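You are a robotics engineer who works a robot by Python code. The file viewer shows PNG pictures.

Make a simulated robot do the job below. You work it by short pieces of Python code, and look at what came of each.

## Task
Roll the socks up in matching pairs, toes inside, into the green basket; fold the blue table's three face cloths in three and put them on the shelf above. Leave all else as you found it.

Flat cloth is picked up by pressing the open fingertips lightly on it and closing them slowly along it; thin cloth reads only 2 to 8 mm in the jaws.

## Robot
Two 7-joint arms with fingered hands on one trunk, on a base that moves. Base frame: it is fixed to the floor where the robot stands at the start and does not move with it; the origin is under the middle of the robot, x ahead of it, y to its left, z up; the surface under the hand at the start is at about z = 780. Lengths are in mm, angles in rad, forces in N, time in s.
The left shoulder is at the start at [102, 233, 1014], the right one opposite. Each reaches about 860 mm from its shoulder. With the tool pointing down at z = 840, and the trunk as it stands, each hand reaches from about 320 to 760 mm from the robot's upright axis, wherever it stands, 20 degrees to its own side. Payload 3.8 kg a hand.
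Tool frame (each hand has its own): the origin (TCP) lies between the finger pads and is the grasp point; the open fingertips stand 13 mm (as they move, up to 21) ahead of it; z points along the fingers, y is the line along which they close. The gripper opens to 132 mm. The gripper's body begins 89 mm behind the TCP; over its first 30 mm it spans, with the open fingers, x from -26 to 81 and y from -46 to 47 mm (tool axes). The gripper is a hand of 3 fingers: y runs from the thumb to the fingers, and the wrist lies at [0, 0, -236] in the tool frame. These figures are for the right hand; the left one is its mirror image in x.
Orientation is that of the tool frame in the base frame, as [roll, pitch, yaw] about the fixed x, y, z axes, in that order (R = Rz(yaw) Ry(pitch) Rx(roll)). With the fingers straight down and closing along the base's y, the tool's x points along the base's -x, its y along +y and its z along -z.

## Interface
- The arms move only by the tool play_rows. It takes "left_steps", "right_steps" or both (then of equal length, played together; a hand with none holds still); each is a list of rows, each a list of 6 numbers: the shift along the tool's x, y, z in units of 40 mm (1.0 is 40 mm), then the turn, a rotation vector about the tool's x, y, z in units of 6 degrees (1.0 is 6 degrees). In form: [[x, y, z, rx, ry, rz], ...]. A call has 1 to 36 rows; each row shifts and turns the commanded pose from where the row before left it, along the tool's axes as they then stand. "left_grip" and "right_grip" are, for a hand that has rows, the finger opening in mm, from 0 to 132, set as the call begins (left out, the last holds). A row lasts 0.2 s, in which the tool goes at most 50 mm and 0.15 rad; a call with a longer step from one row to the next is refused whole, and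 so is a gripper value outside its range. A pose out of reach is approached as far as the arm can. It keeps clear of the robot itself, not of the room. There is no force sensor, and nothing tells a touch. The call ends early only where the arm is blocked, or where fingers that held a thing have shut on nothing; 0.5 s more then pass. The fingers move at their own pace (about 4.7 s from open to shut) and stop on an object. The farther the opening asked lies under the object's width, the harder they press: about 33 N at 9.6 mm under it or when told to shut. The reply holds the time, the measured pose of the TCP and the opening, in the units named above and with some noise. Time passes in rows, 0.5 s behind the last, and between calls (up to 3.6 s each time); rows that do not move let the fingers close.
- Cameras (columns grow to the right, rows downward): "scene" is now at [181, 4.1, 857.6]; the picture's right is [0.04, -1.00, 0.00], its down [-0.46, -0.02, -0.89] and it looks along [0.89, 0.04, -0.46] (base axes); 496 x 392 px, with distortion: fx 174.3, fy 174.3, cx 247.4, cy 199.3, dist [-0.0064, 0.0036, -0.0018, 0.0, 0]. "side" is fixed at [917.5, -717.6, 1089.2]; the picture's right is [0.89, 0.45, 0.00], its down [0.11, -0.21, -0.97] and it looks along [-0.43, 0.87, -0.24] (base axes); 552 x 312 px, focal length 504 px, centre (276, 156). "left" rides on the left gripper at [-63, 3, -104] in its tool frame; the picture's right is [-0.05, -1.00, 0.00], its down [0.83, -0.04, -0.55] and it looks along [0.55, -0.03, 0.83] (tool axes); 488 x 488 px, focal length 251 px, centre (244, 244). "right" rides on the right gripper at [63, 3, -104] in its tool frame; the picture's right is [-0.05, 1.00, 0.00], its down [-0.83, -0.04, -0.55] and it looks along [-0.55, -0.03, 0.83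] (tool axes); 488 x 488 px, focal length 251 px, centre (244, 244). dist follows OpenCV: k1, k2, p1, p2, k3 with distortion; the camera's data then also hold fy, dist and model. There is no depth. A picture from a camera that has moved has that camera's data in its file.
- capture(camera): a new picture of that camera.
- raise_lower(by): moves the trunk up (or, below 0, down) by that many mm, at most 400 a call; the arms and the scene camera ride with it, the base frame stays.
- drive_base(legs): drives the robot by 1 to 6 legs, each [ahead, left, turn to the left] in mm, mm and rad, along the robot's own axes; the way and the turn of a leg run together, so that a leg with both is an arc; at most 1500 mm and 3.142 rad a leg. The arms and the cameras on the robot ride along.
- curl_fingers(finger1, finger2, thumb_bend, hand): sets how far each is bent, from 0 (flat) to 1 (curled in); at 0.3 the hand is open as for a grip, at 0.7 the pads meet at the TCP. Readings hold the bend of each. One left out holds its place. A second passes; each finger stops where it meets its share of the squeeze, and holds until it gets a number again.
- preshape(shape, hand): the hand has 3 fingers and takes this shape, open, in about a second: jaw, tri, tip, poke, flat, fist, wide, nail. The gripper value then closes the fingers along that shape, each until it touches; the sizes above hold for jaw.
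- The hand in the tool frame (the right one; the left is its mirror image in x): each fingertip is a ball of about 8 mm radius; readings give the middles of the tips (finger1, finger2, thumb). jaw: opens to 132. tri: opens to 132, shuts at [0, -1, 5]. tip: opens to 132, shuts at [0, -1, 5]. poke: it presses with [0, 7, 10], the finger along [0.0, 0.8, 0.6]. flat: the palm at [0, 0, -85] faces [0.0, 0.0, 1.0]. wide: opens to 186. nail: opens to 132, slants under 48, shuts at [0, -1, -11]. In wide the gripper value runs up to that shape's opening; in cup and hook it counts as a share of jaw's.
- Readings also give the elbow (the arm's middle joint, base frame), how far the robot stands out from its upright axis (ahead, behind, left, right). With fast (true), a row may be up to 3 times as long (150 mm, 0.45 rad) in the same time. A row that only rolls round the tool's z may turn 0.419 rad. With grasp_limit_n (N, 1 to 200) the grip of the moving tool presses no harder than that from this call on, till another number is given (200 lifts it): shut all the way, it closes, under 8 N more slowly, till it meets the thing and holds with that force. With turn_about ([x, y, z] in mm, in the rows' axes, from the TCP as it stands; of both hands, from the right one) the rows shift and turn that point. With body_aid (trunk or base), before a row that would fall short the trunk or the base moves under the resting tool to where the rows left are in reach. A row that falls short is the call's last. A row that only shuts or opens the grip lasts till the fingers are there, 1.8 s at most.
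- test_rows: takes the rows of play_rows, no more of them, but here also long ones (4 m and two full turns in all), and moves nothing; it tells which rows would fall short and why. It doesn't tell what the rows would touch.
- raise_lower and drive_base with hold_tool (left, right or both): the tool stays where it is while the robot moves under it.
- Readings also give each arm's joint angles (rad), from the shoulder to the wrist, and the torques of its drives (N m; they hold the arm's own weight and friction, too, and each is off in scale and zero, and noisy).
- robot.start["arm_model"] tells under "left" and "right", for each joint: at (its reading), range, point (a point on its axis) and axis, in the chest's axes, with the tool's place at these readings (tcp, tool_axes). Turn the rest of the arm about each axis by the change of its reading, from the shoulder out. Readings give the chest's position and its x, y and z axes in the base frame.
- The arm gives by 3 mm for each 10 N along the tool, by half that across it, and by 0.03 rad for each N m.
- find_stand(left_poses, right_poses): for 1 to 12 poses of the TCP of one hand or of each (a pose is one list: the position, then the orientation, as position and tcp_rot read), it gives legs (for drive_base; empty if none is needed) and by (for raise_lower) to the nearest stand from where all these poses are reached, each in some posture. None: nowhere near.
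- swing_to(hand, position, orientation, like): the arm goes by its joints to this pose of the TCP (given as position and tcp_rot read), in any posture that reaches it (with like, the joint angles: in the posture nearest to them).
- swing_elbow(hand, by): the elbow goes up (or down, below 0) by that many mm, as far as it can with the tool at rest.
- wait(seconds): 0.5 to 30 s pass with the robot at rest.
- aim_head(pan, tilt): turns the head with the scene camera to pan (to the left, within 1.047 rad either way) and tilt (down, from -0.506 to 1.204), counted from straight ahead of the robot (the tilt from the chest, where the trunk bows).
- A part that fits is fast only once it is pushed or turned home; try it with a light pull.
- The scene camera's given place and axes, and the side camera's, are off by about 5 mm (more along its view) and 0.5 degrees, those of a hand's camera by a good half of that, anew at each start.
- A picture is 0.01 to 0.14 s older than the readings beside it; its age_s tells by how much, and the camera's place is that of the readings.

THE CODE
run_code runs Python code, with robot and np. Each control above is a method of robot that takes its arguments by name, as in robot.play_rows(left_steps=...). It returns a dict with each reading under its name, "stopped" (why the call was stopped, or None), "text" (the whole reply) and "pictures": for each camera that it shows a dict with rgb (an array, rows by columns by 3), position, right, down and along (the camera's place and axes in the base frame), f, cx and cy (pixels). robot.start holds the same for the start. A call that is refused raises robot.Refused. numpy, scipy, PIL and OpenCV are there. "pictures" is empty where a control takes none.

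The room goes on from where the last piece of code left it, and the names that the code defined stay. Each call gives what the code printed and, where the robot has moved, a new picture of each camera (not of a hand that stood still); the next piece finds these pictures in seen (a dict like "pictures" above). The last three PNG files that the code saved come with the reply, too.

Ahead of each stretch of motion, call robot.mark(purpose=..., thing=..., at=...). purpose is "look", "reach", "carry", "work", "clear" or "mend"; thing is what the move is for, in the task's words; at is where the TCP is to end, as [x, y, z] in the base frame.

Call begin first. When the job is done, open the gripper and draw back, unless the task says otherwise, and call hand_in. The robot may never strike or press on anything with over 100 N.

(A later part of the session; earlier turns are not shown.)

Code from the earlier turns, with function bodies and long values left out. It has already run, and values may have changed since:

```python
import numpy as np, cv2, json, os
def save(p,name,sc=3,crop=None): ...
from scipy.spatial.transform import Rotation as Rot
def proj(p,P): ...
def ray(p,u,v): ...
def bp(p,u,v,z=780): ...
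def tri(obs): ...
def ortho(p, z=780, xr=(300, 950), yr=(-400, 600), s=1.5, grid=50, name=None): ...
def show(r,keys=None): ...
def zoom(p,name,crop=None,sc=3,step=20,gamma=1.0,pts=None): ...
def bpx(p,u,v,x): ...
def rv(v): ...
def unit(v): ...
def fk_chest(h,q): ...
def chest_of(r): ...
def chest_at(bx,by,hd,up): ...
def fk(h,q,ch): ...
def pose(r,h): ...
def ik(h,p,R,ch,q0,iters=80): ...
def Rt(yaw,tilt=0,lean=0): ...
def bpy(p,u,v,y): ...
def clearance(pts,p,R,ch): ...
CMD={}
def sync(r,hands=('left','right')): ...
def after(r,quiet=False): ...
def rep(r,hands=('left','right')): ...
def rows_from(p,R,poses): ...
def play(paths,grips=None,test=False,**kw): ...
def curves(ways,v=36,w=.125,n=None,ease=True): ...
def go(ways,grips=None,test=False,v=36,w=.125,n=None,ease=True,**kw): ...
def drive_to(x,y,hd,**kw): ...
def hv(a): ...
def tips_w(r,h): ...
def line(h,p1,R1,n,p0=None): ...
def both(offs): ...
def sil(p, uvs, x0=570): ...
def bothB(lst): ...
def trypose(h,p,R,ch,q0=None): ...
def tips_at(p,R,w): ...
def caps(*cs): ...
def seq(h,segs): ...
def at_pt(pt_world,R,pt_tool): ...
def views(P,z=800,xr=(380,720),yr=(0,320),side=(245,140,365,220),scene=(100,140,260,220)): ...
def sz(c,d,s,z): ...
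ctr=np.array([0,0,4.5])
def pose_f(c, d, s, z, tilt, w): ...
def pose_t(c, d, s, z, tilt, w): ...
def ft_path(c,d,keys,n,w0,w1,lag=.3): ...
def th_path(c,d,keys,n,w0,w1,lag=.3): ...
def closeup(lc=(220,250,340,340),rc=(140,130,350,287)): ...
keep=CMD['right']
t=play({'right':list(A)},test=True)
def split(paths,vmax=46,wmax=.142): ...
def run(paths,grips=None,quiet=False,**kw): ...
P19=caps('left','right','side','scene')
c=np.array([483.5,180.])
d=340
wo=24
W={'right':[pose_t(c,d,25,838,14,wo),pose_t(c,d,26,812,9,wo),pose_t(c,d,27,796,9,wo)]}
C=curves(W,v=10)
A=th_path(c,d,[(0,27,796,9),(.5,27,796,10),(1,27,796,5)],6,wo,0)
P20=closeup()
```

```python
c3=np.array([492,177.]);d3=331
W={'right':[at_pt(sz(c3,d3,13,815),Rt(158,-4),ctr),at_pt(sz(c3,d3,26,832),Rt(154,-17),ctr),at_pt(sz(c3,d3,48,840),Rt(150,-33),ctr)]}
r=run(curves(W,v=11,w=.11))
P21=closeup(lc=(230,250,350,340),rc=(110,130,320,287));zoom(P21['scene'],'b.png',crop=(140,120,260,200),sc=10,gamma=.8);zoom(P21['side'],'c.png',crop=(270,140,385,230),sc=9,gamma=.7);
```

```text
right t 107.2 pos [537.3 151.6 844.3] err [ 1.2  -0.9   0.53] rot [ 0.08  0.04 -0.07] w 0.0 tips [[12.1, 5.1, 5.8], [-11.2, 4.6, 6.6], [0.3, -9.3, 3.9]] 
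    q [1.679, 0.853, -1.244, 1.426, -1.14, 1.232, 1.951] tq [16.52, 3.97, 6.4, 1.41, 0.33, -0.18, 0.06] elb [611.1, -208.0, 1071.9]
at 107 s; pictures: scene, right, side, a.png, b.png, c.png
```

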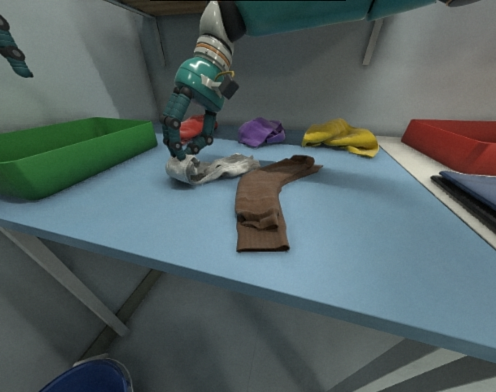

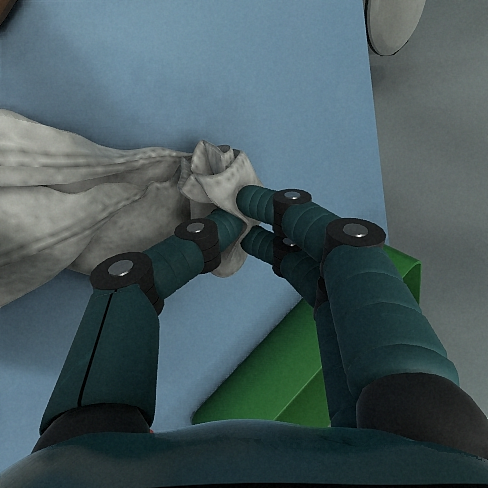

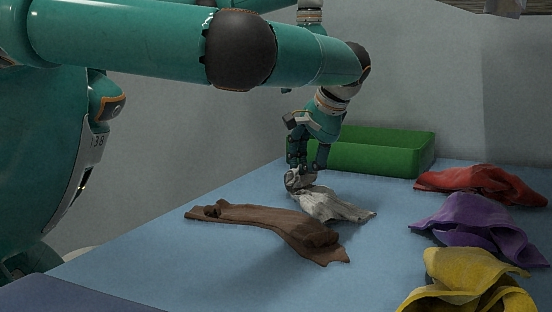

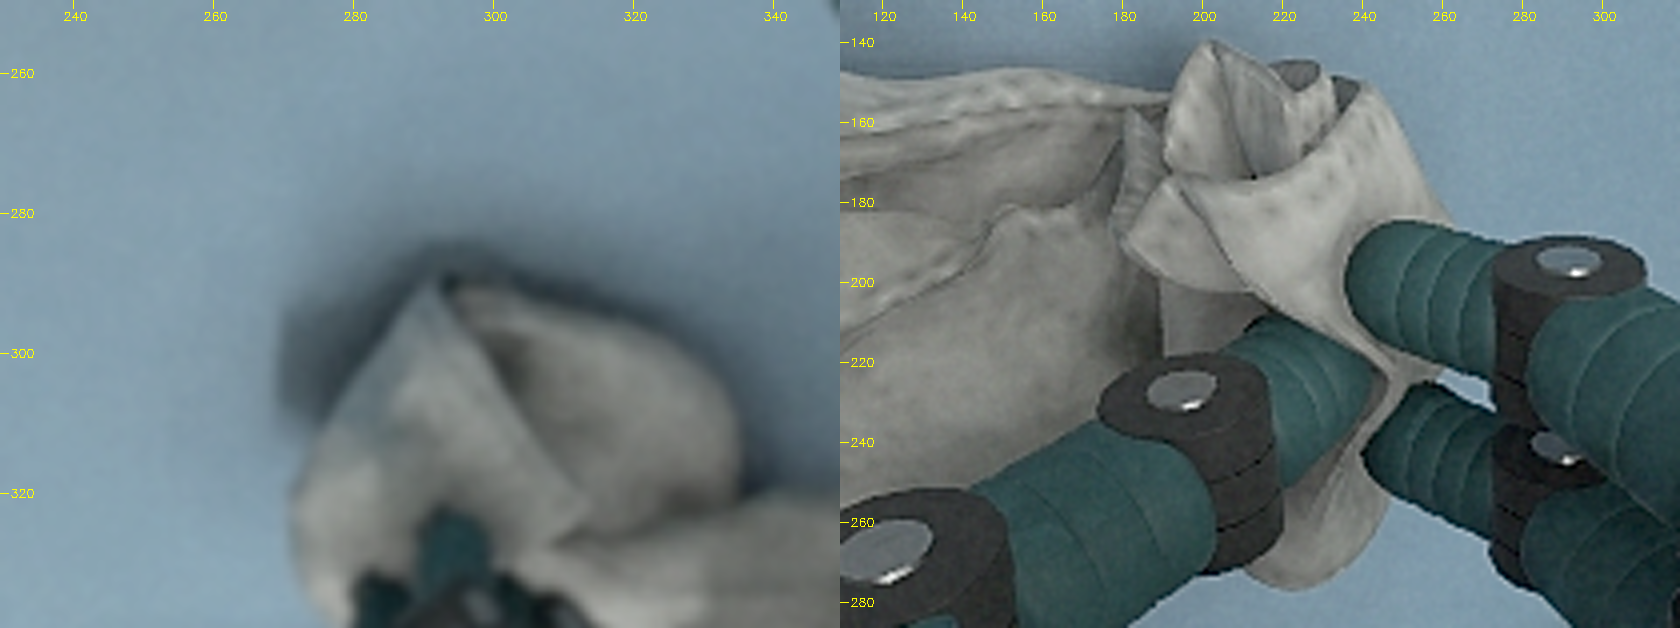

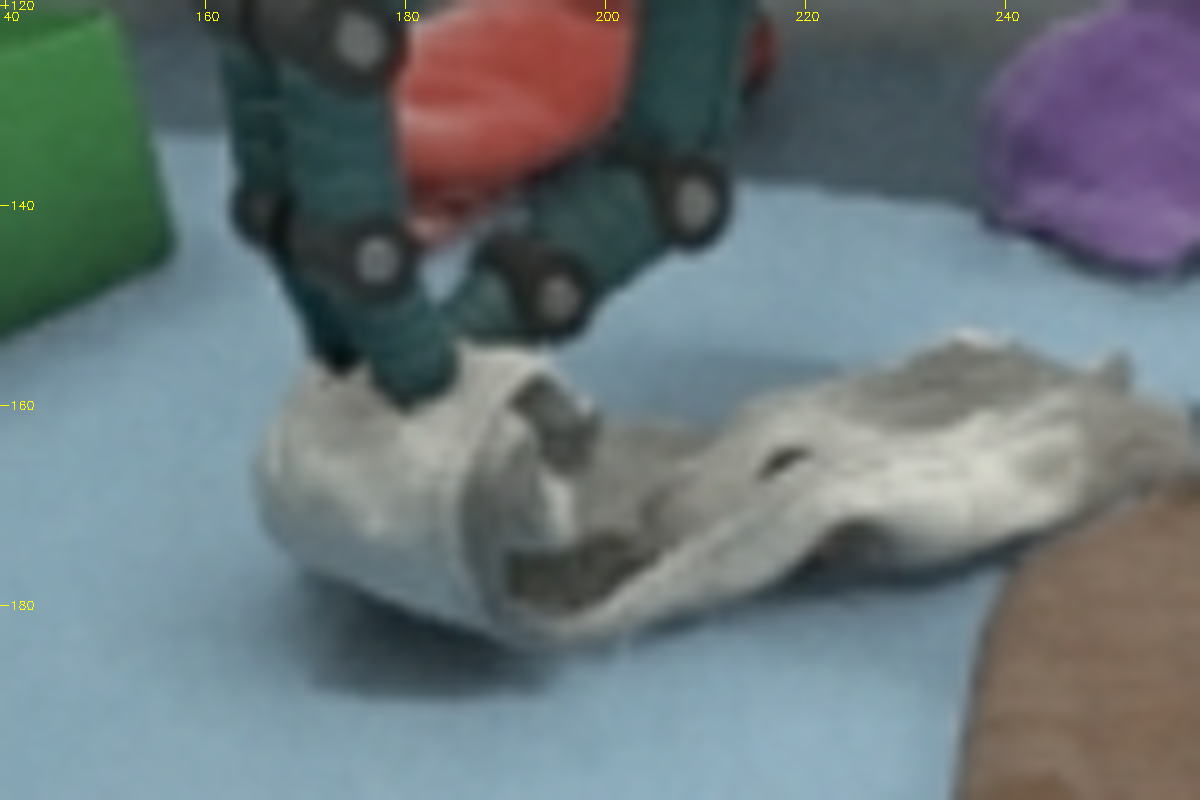

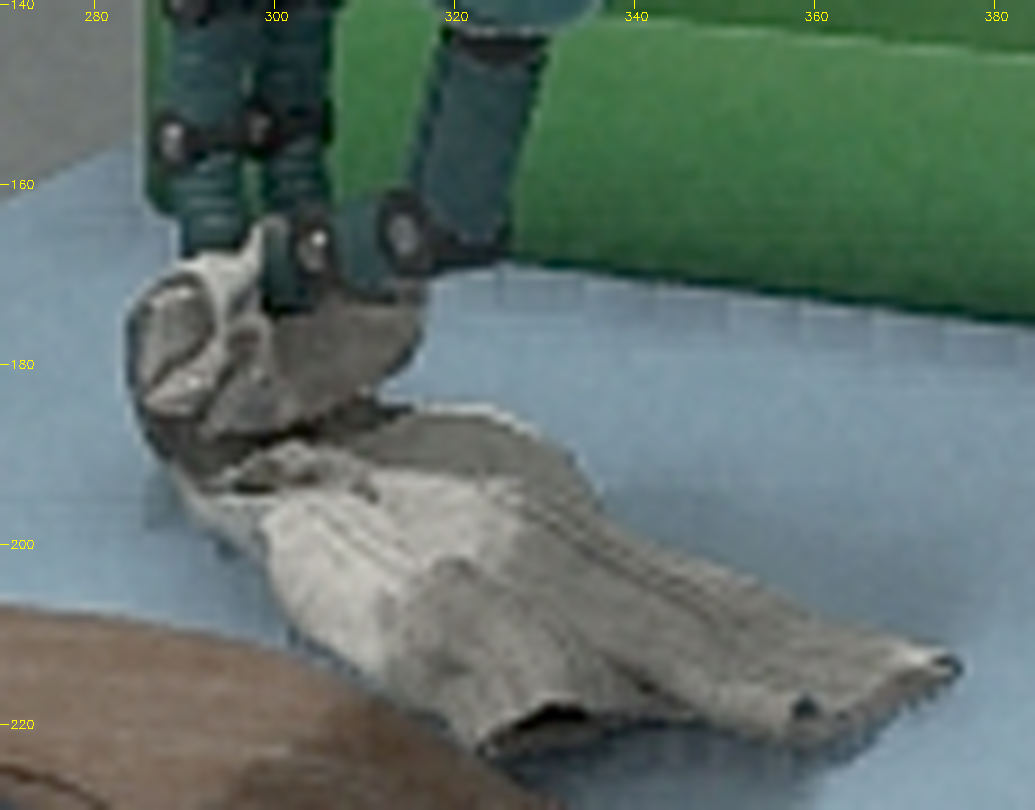

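```python
W={'right':[at_pt(sz(c3,d3,66,832),Rt(147,-42),ctr),at_pt(sz(c3,d3,84,822),Rt(144,-49),ctr),at_pt(sz(c3,d3,99,813),Rt(142,-52),ctr)]}
r=run(curves(W,v=9,w=.1))
P22=closeup(lc=(250,255,370,345),rc=(110,130,320,287));zoom(P22['scene'],'b.png',crop=(160,120,280,200),sc=10,gamma=.8);zoom(P22['side'],'c.png',crop=(270,140,385,230),sc=9,gamma=.7);
```

```text
right t 109.3 pos [581.4 126.3 815.9] err [ 0.02 -0.52  0.13] rot [ 0.17  0.09 -0.07] w 0.0 tips [[12.1, 5.1, 5.8], [-11.2, 4.6, 6.6], [0.3, -9.3, 3.9]] 
    q [1.428, 0.902, -1.082, 1.244, -0.892, 1.215, 1.651] tq [15.27, 5.64, 5.96, 2.05, 0.5, 0.06, -0.02] elb [606.0, -255.1, 1015.9]
at 109 s; pictures: scene, right, side, a.png, b.png, c.png
```

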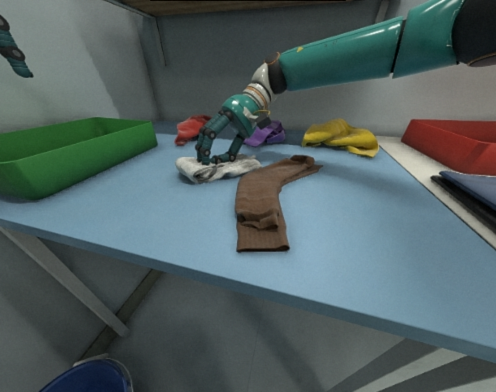

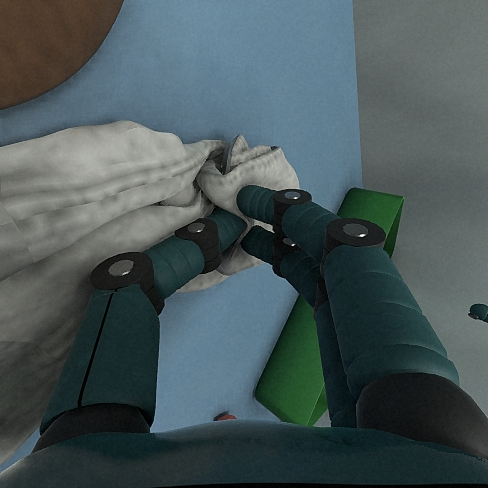

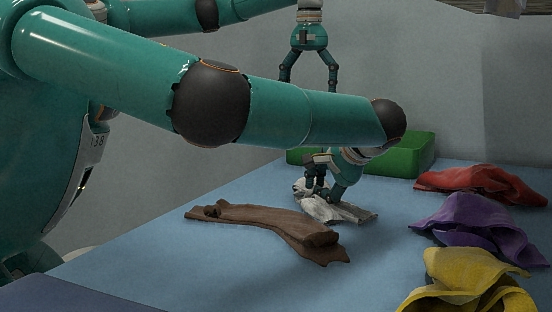

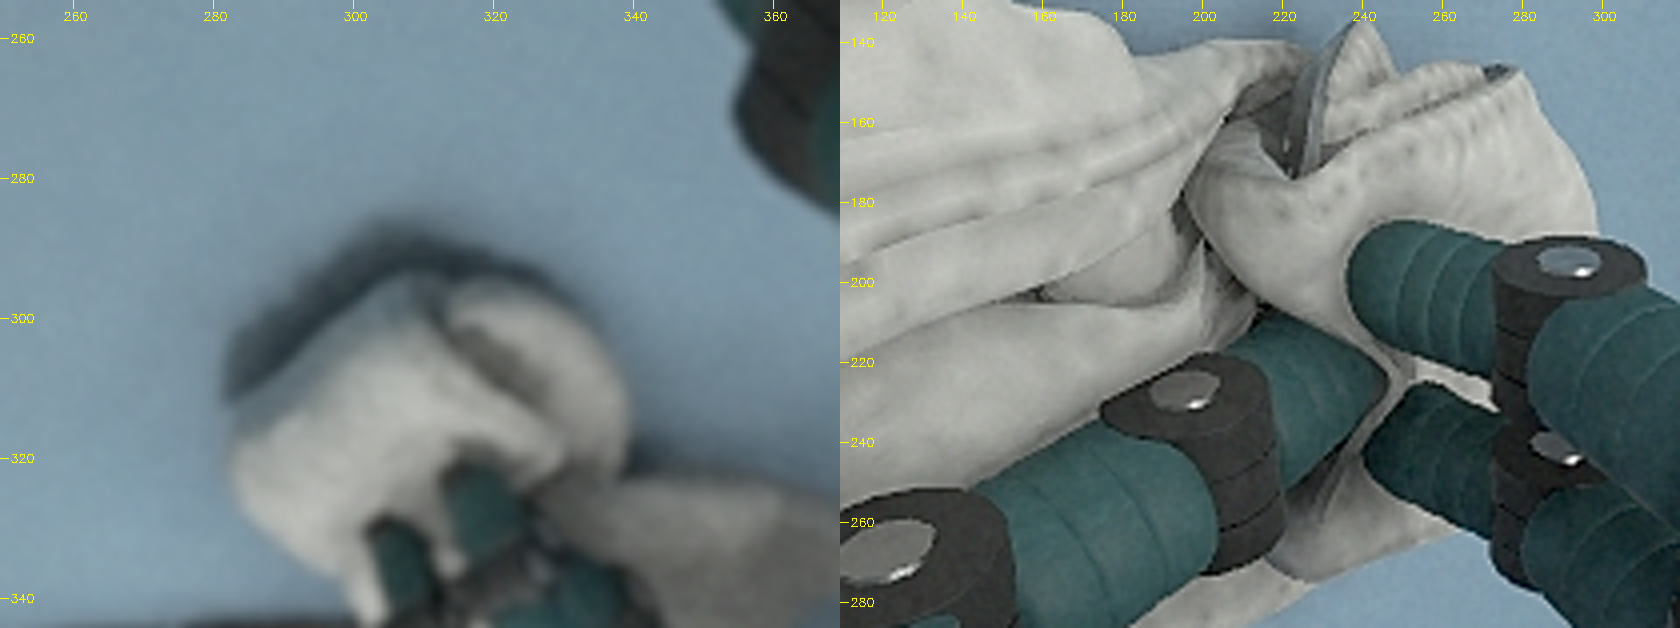

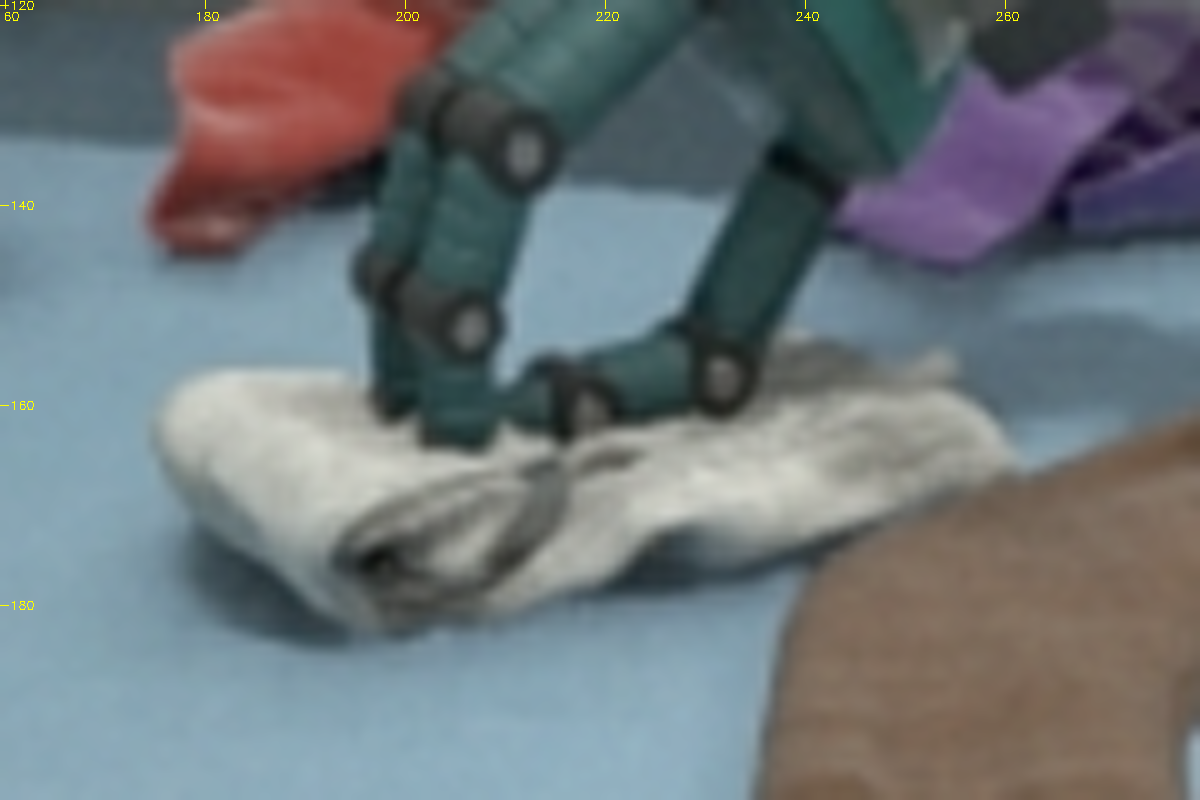

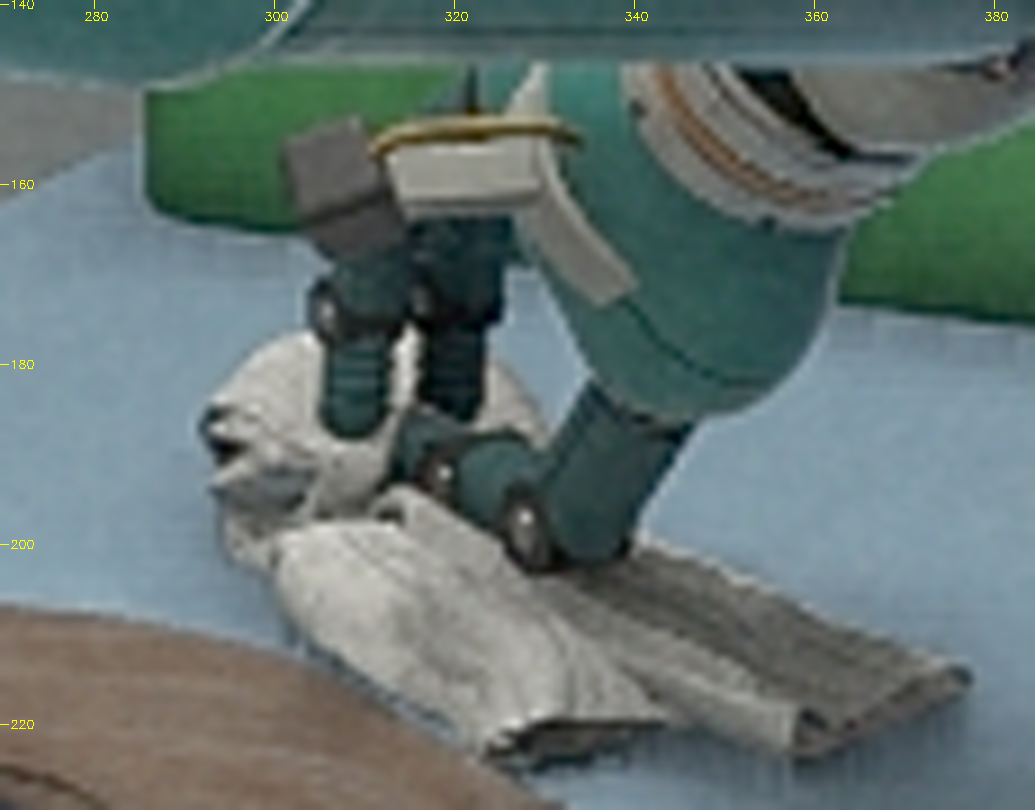

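```python
p,R=CMD['right'];t0_=p+R@np.array([0,-9,4.]);s_t=(t0_-sz(c3,d3,0,0))@hv(d3);print(s_t,t0_)
A=th_path(c3,d3,[(0,s_t,t0_[2],-52,322),(.3,s_t+2,t0_[2]+3,-48,322),(.55,s_t+8,t0_[2]+14,-34,322),(.8,s_t,t0_[2]+34,-14,322),(1,s_t-20,t0_[2]+40,4,322)],12,0,26)
r=run({'right':A},{'right':26})
P23=caps('left','right','side','scene');views(P23,side=(265,140,385,230),scene=(140,130,300,210));zoom(P23['right'],'c.png',crop=(100,90,360,290),sc=4,gamma=.8);
```

```text
104.86188946519523 [583.26 125.35 806.22]
right t 112.1 pos [548.6 149.1 849.5] err [-0.11 -0.44  0.83] rot [-0.01  0.24  0.1 ] w 27.2 tips [[11.9, 20.8, 5.4], [-12.0, 21.9, 4.9], [-0.5, -21.6, 4.0]] 
    q [1.99, 0.681, -1.529, 1.504, -1.492, 1.421, 2.513] tq [16.66, 4.41, 6.21, -0.12, -0.21, 0.22, -0.04] elb [586.3, -130.0, 1143.0]
at 112 s; pictures: scene, right, side, a.png, b.png, c.png
```

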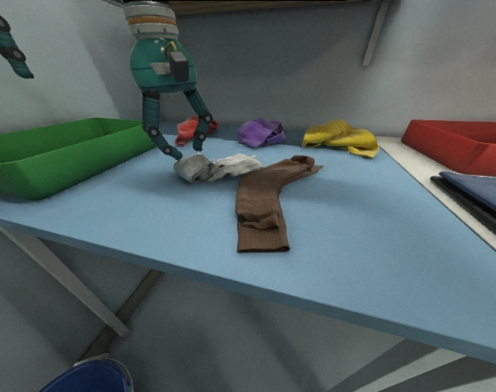

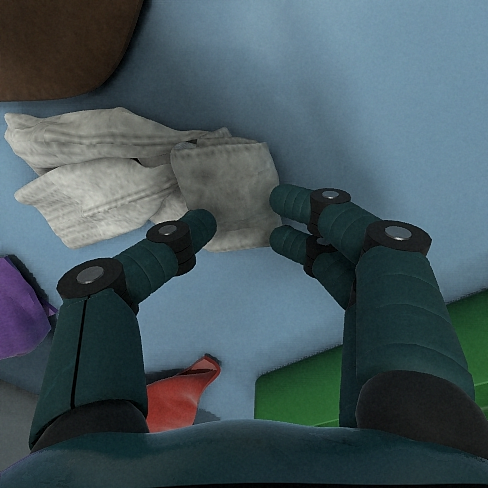

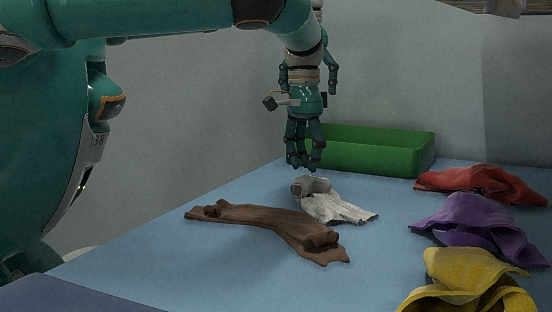

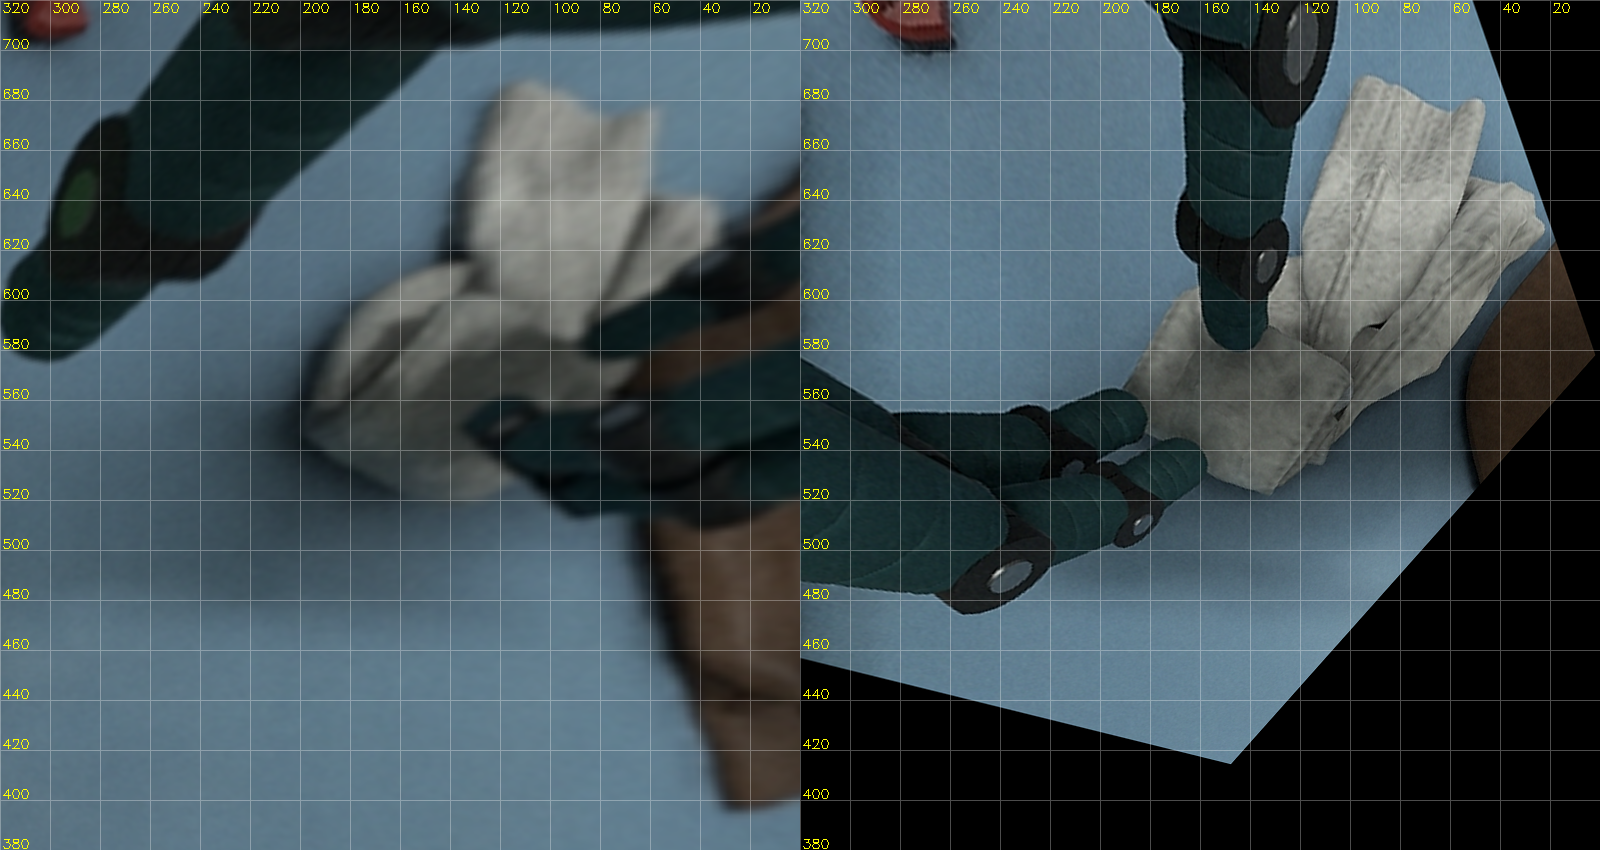

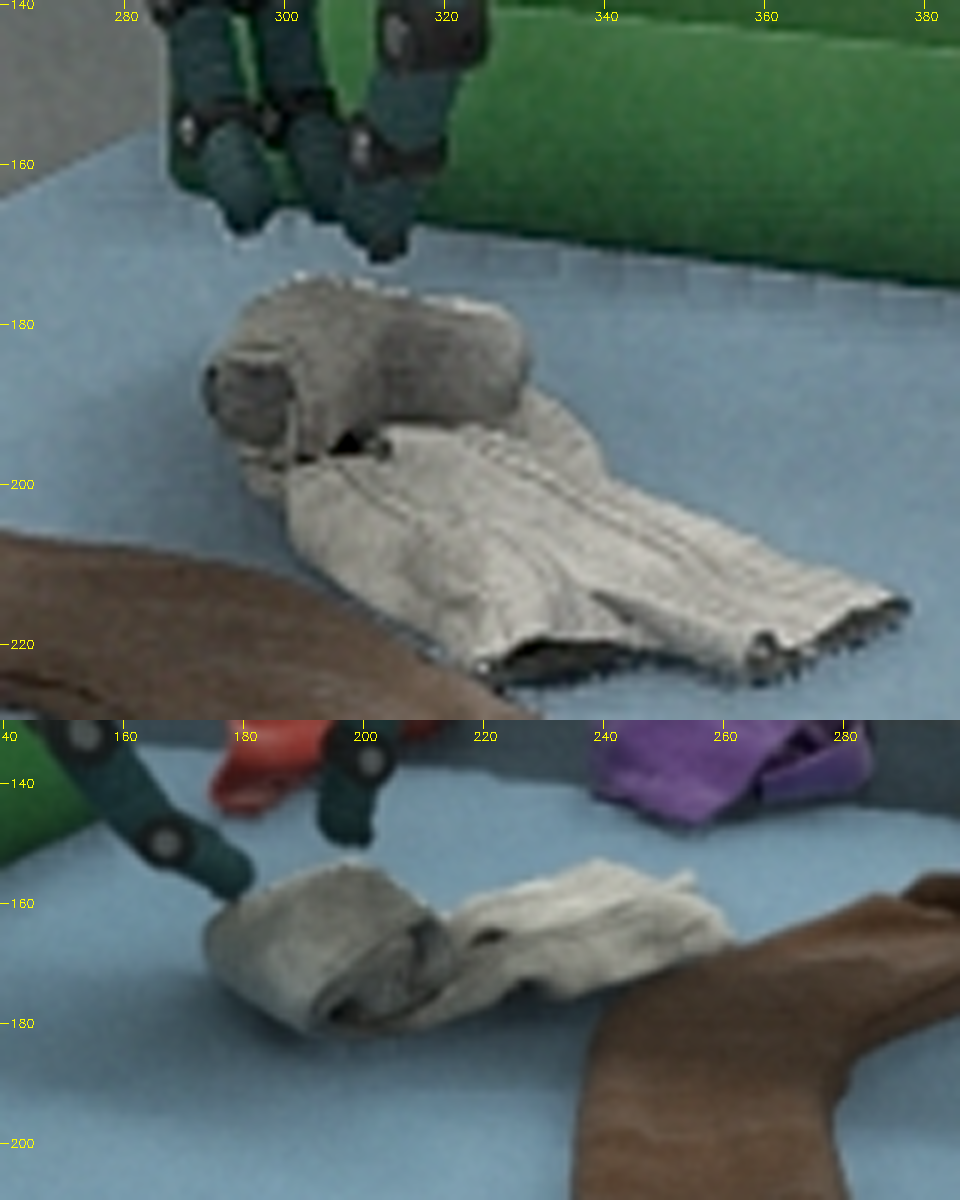

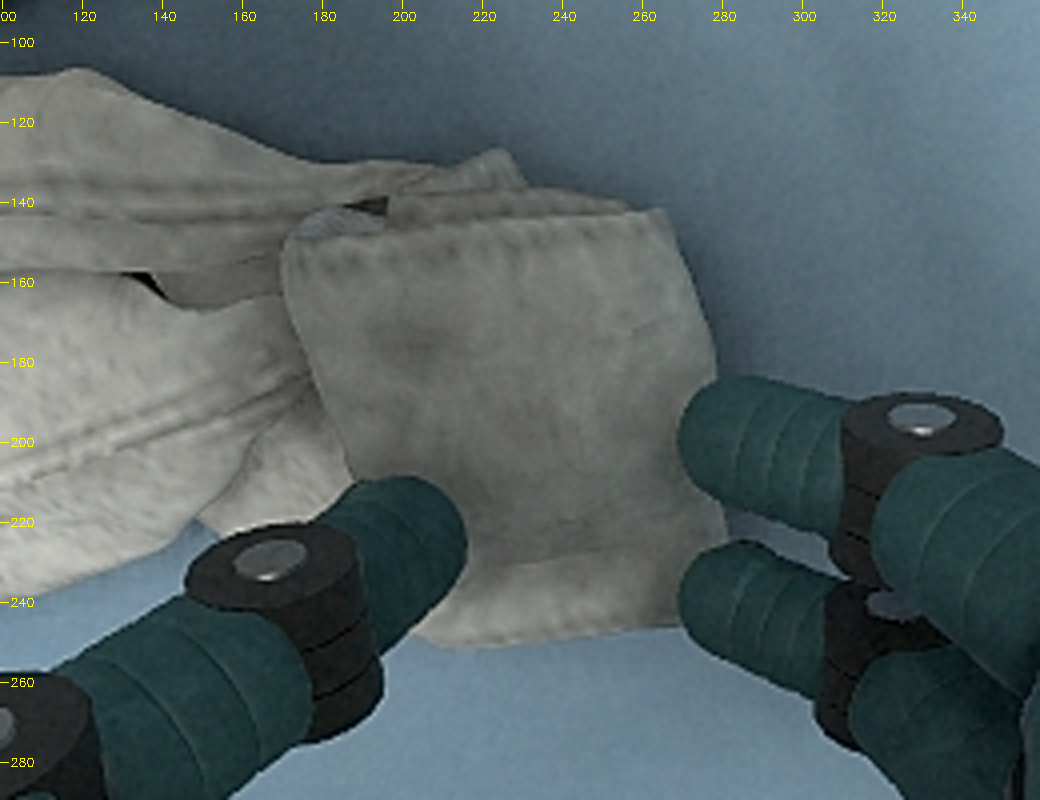

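```python
def pinch_rear(c,d,zt=799,st=28,wo=26,tl=13,lim=6,hover=None):
    W={'right':([pose_t(c,d,st-2,hover,tl,wo)] if hover else [])+[pose_t(c,d,st-1,zt+22,tl,wo),pose_t(c,d,st,zt,tl,wo)]}
    r=run(curves(W,v=11),{'right':wo},quiet=True)
    A=th_path(c,d,[(0,st,zt,tl),(.5,st,zt,tl+1),(1,st,zt+1,tl-6)],6,wo,0)
    return run({'right':A},{'right':0},grasp_limit_n=lim)
def carry_over(c,d,D=99,top=842,end=816,d_end=None,tl=-52):
    de=d if d_end is None else d_end;f=D/99.
    y=lambda a:d-180+(de-d)*a
    W={'right':[at_pt(sz(c,d,22,top-25),Rt(y(.1),-4),ctr),at_pt(sz(c,d,9+26*f,top-8),Rt(y(.3),-17),ctr),at_pt(sz(c,d,9+48*f,top),Rt(y(.5),-33),ctr),
       at_pt(sz(c,d,9+66*f,top-7),Rt(y(.7),-42),ctr),at_pt(sz(c,d,9+84*f,end+9),Rt(y(.9),tl+3),ctr),at_pt(sz(c,d,9+99*f,end),Rt(y(1),tl),ctr)]}
    return run(curves(W,v=10,w=.11))
def let_go(c,d,back=20,wo=26,up=40):
    p,R=CMD['right'];t=p+R@np.array([0,-9,4.]);s_t=(t-sz(c,d,0,0))@hv(d);zz=t[2]
    cc=(t-hv(d)*s_t)[:2];tl=np.degrees(np.arcsin(-R[2,1]));dd=(np.degrees(np.arctan2(R[1,1],R[0,1]))+180)%360
    A=th_path(cc,d,[(0,s_t,zz,tl,dd),(.3,s_t+2,zz+3,tl+4,dd),(.55,s_t+8,zz+14,tl+18,dd),(.8,s_t,zz+up-6,-14,dd),(1,s_t-back,zz+up,4,dd)],12,0,wo)
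    return run({'right':A},{'right':wo})
c=np.array([535,157.]);d=325
r=pinch_rear(c,d)
r=carry_over(c,d,D=99,top=846,end=818,d_end=321)
P24=closeup(lc=(260,265,380,355),rc=(110,130,320,287));zoom(P24['scene'],'b.png',crop=(170,115,290,195),sc=10,gamma=.8);
```

```text
right t 115.8 pos [550.2 146.4 805. ] err [-0.02  0.06  2.13] rot [ 0.2  -0.13 -0.08] w 7.7 tips [[12.3, 1.8, 5.4], [-12.4, 2.7, 4.8], [0.8, -20.7, 3.7]] 
    q [1.943, 0.628, -1.587, 1.485, -1.58, 1.384, 2.498] tq [14.68, 4.03, 5.48, 0.55, 0.0, -0.05, -0.02] elb [581.9, -118.9, 1121.1]
right t 119.4 pos [627.1  92.6 821. ] err [ 0.88 -0.22  0.23] rot [-0.12 -0.09  0.21] w 4.8 tips [[12.0, 1.4, 4.8], [-12.3, 2.1, 4.5], [-0.2, -17.2, 3.7]] 
    q [1.428, 0.951, -1.08, 1.129, -0.831, 1.309, 1.546] tq [15.09, 6.32, 6.27, 1.65, 0.69, 0.07, -0.05] elb [609.0, -269.0, 1024.9]
at 120 s; pictures: scene, right, side, a.png, b.png
```

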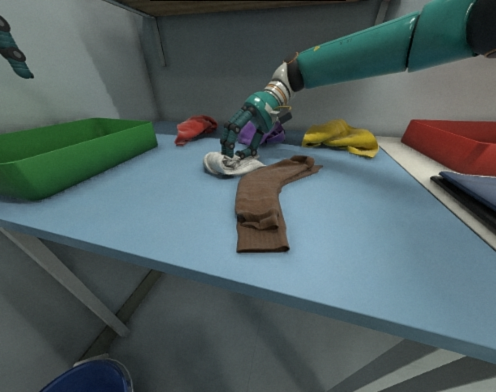

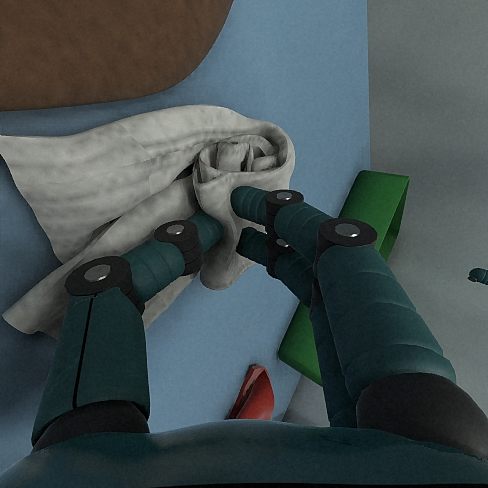

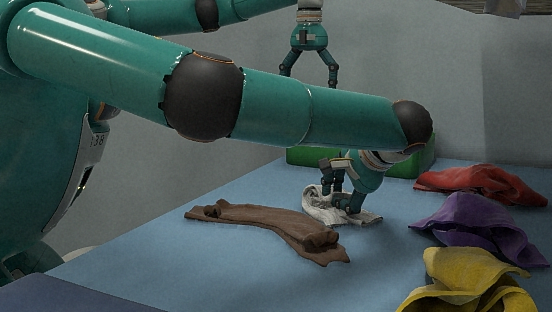

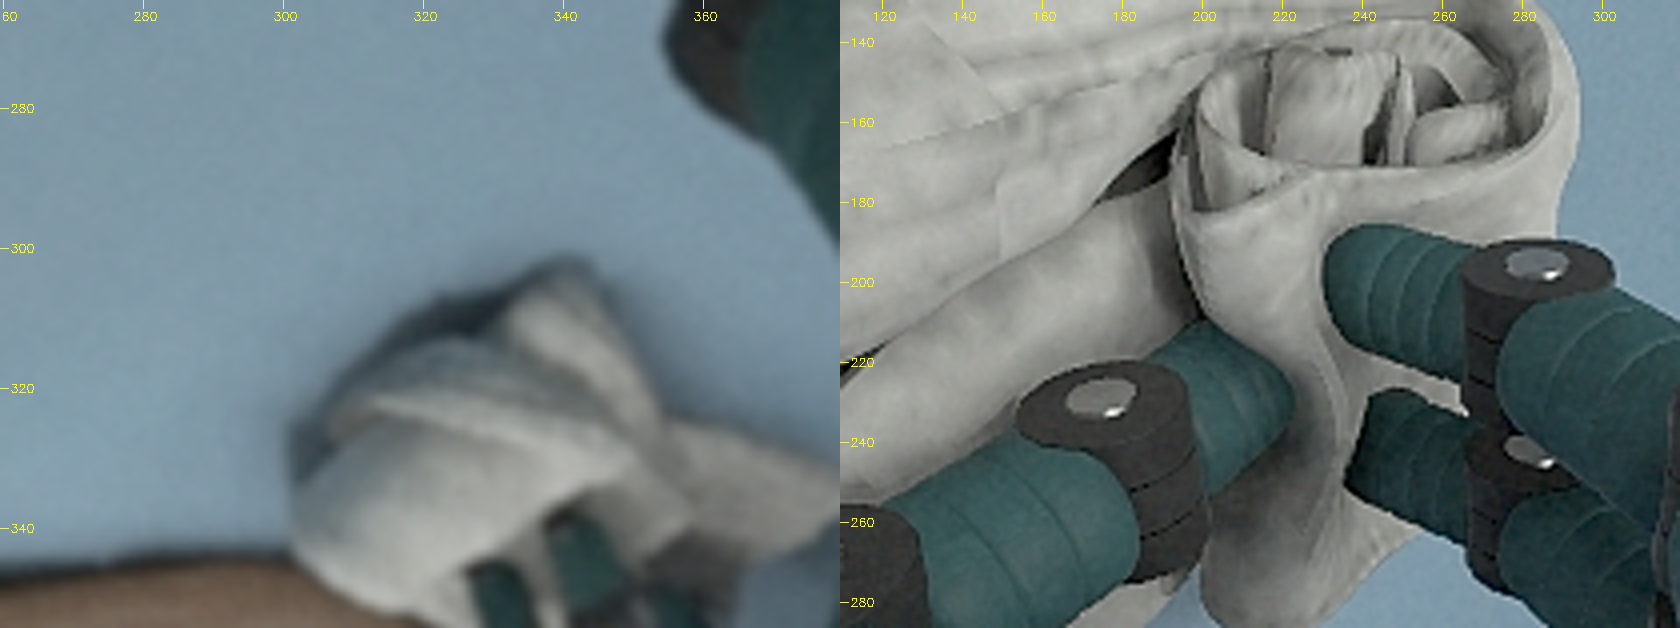

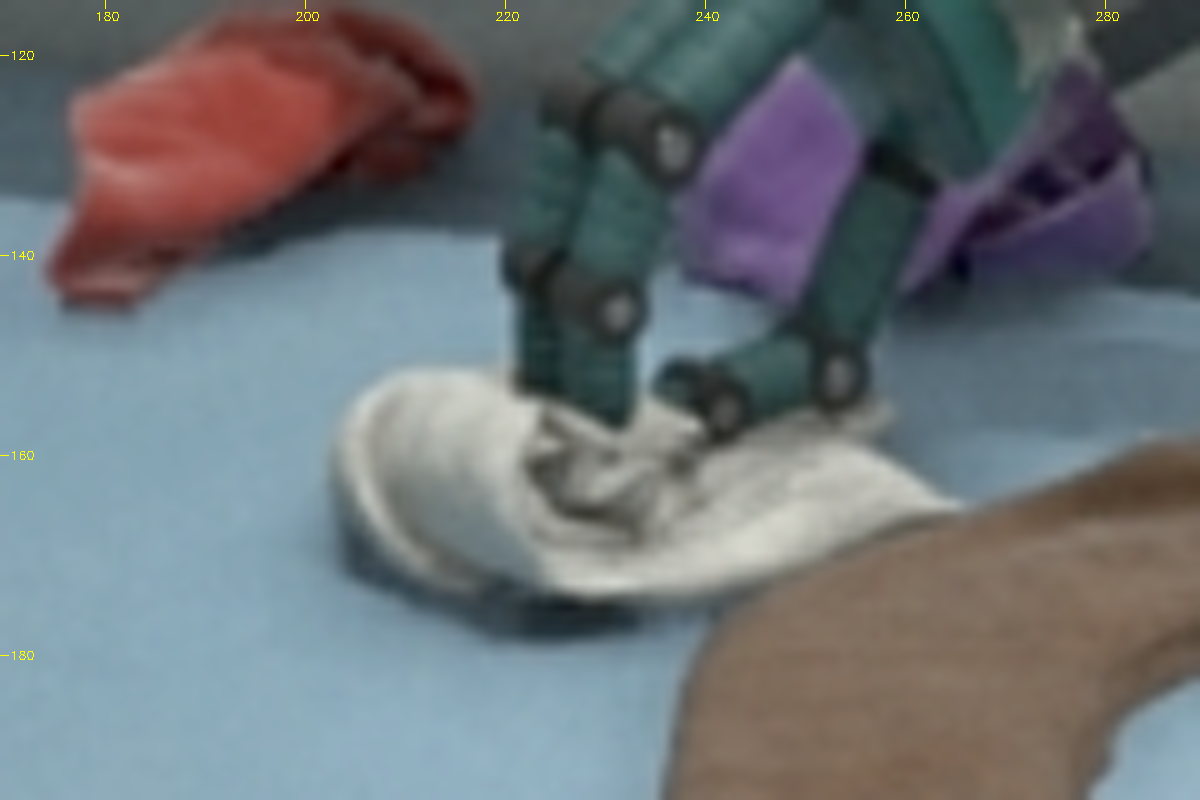

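```python
r=let_go(c,d,back=18,up=48)
P25=caps('left','right','side','scene');views(P25,z=803,xr=(420,760),yr=(-60,260),side=(280,150,400,240),scene=(170,120,330,200));zoom(P25['right'],'c.png',crop=(80,90,340,290),sc=4,gamma=.8);
```

```text
right t 126.9 pos [597.1 115.  862.4] err [ 1.04 -0.63  0.73] rot [-0.13  0.13  0.19] w 25.8 tips [[12.7, 20.0, 4.8], [-12.1, 21.1, 4.8], [-0.3, -22.1, 3.3]] 
    q [1.969, 0.81, -1.508, 1.518, -1.487, 1.44, 2.417] tq [16.61, 4.4, 6.42, 0.34, -0.17, 0.09, 0.01] elb [601.1, -169.1, 1148.1]
at 127 s; pictures: scene, right, side, a.png, b.png, c.png
```

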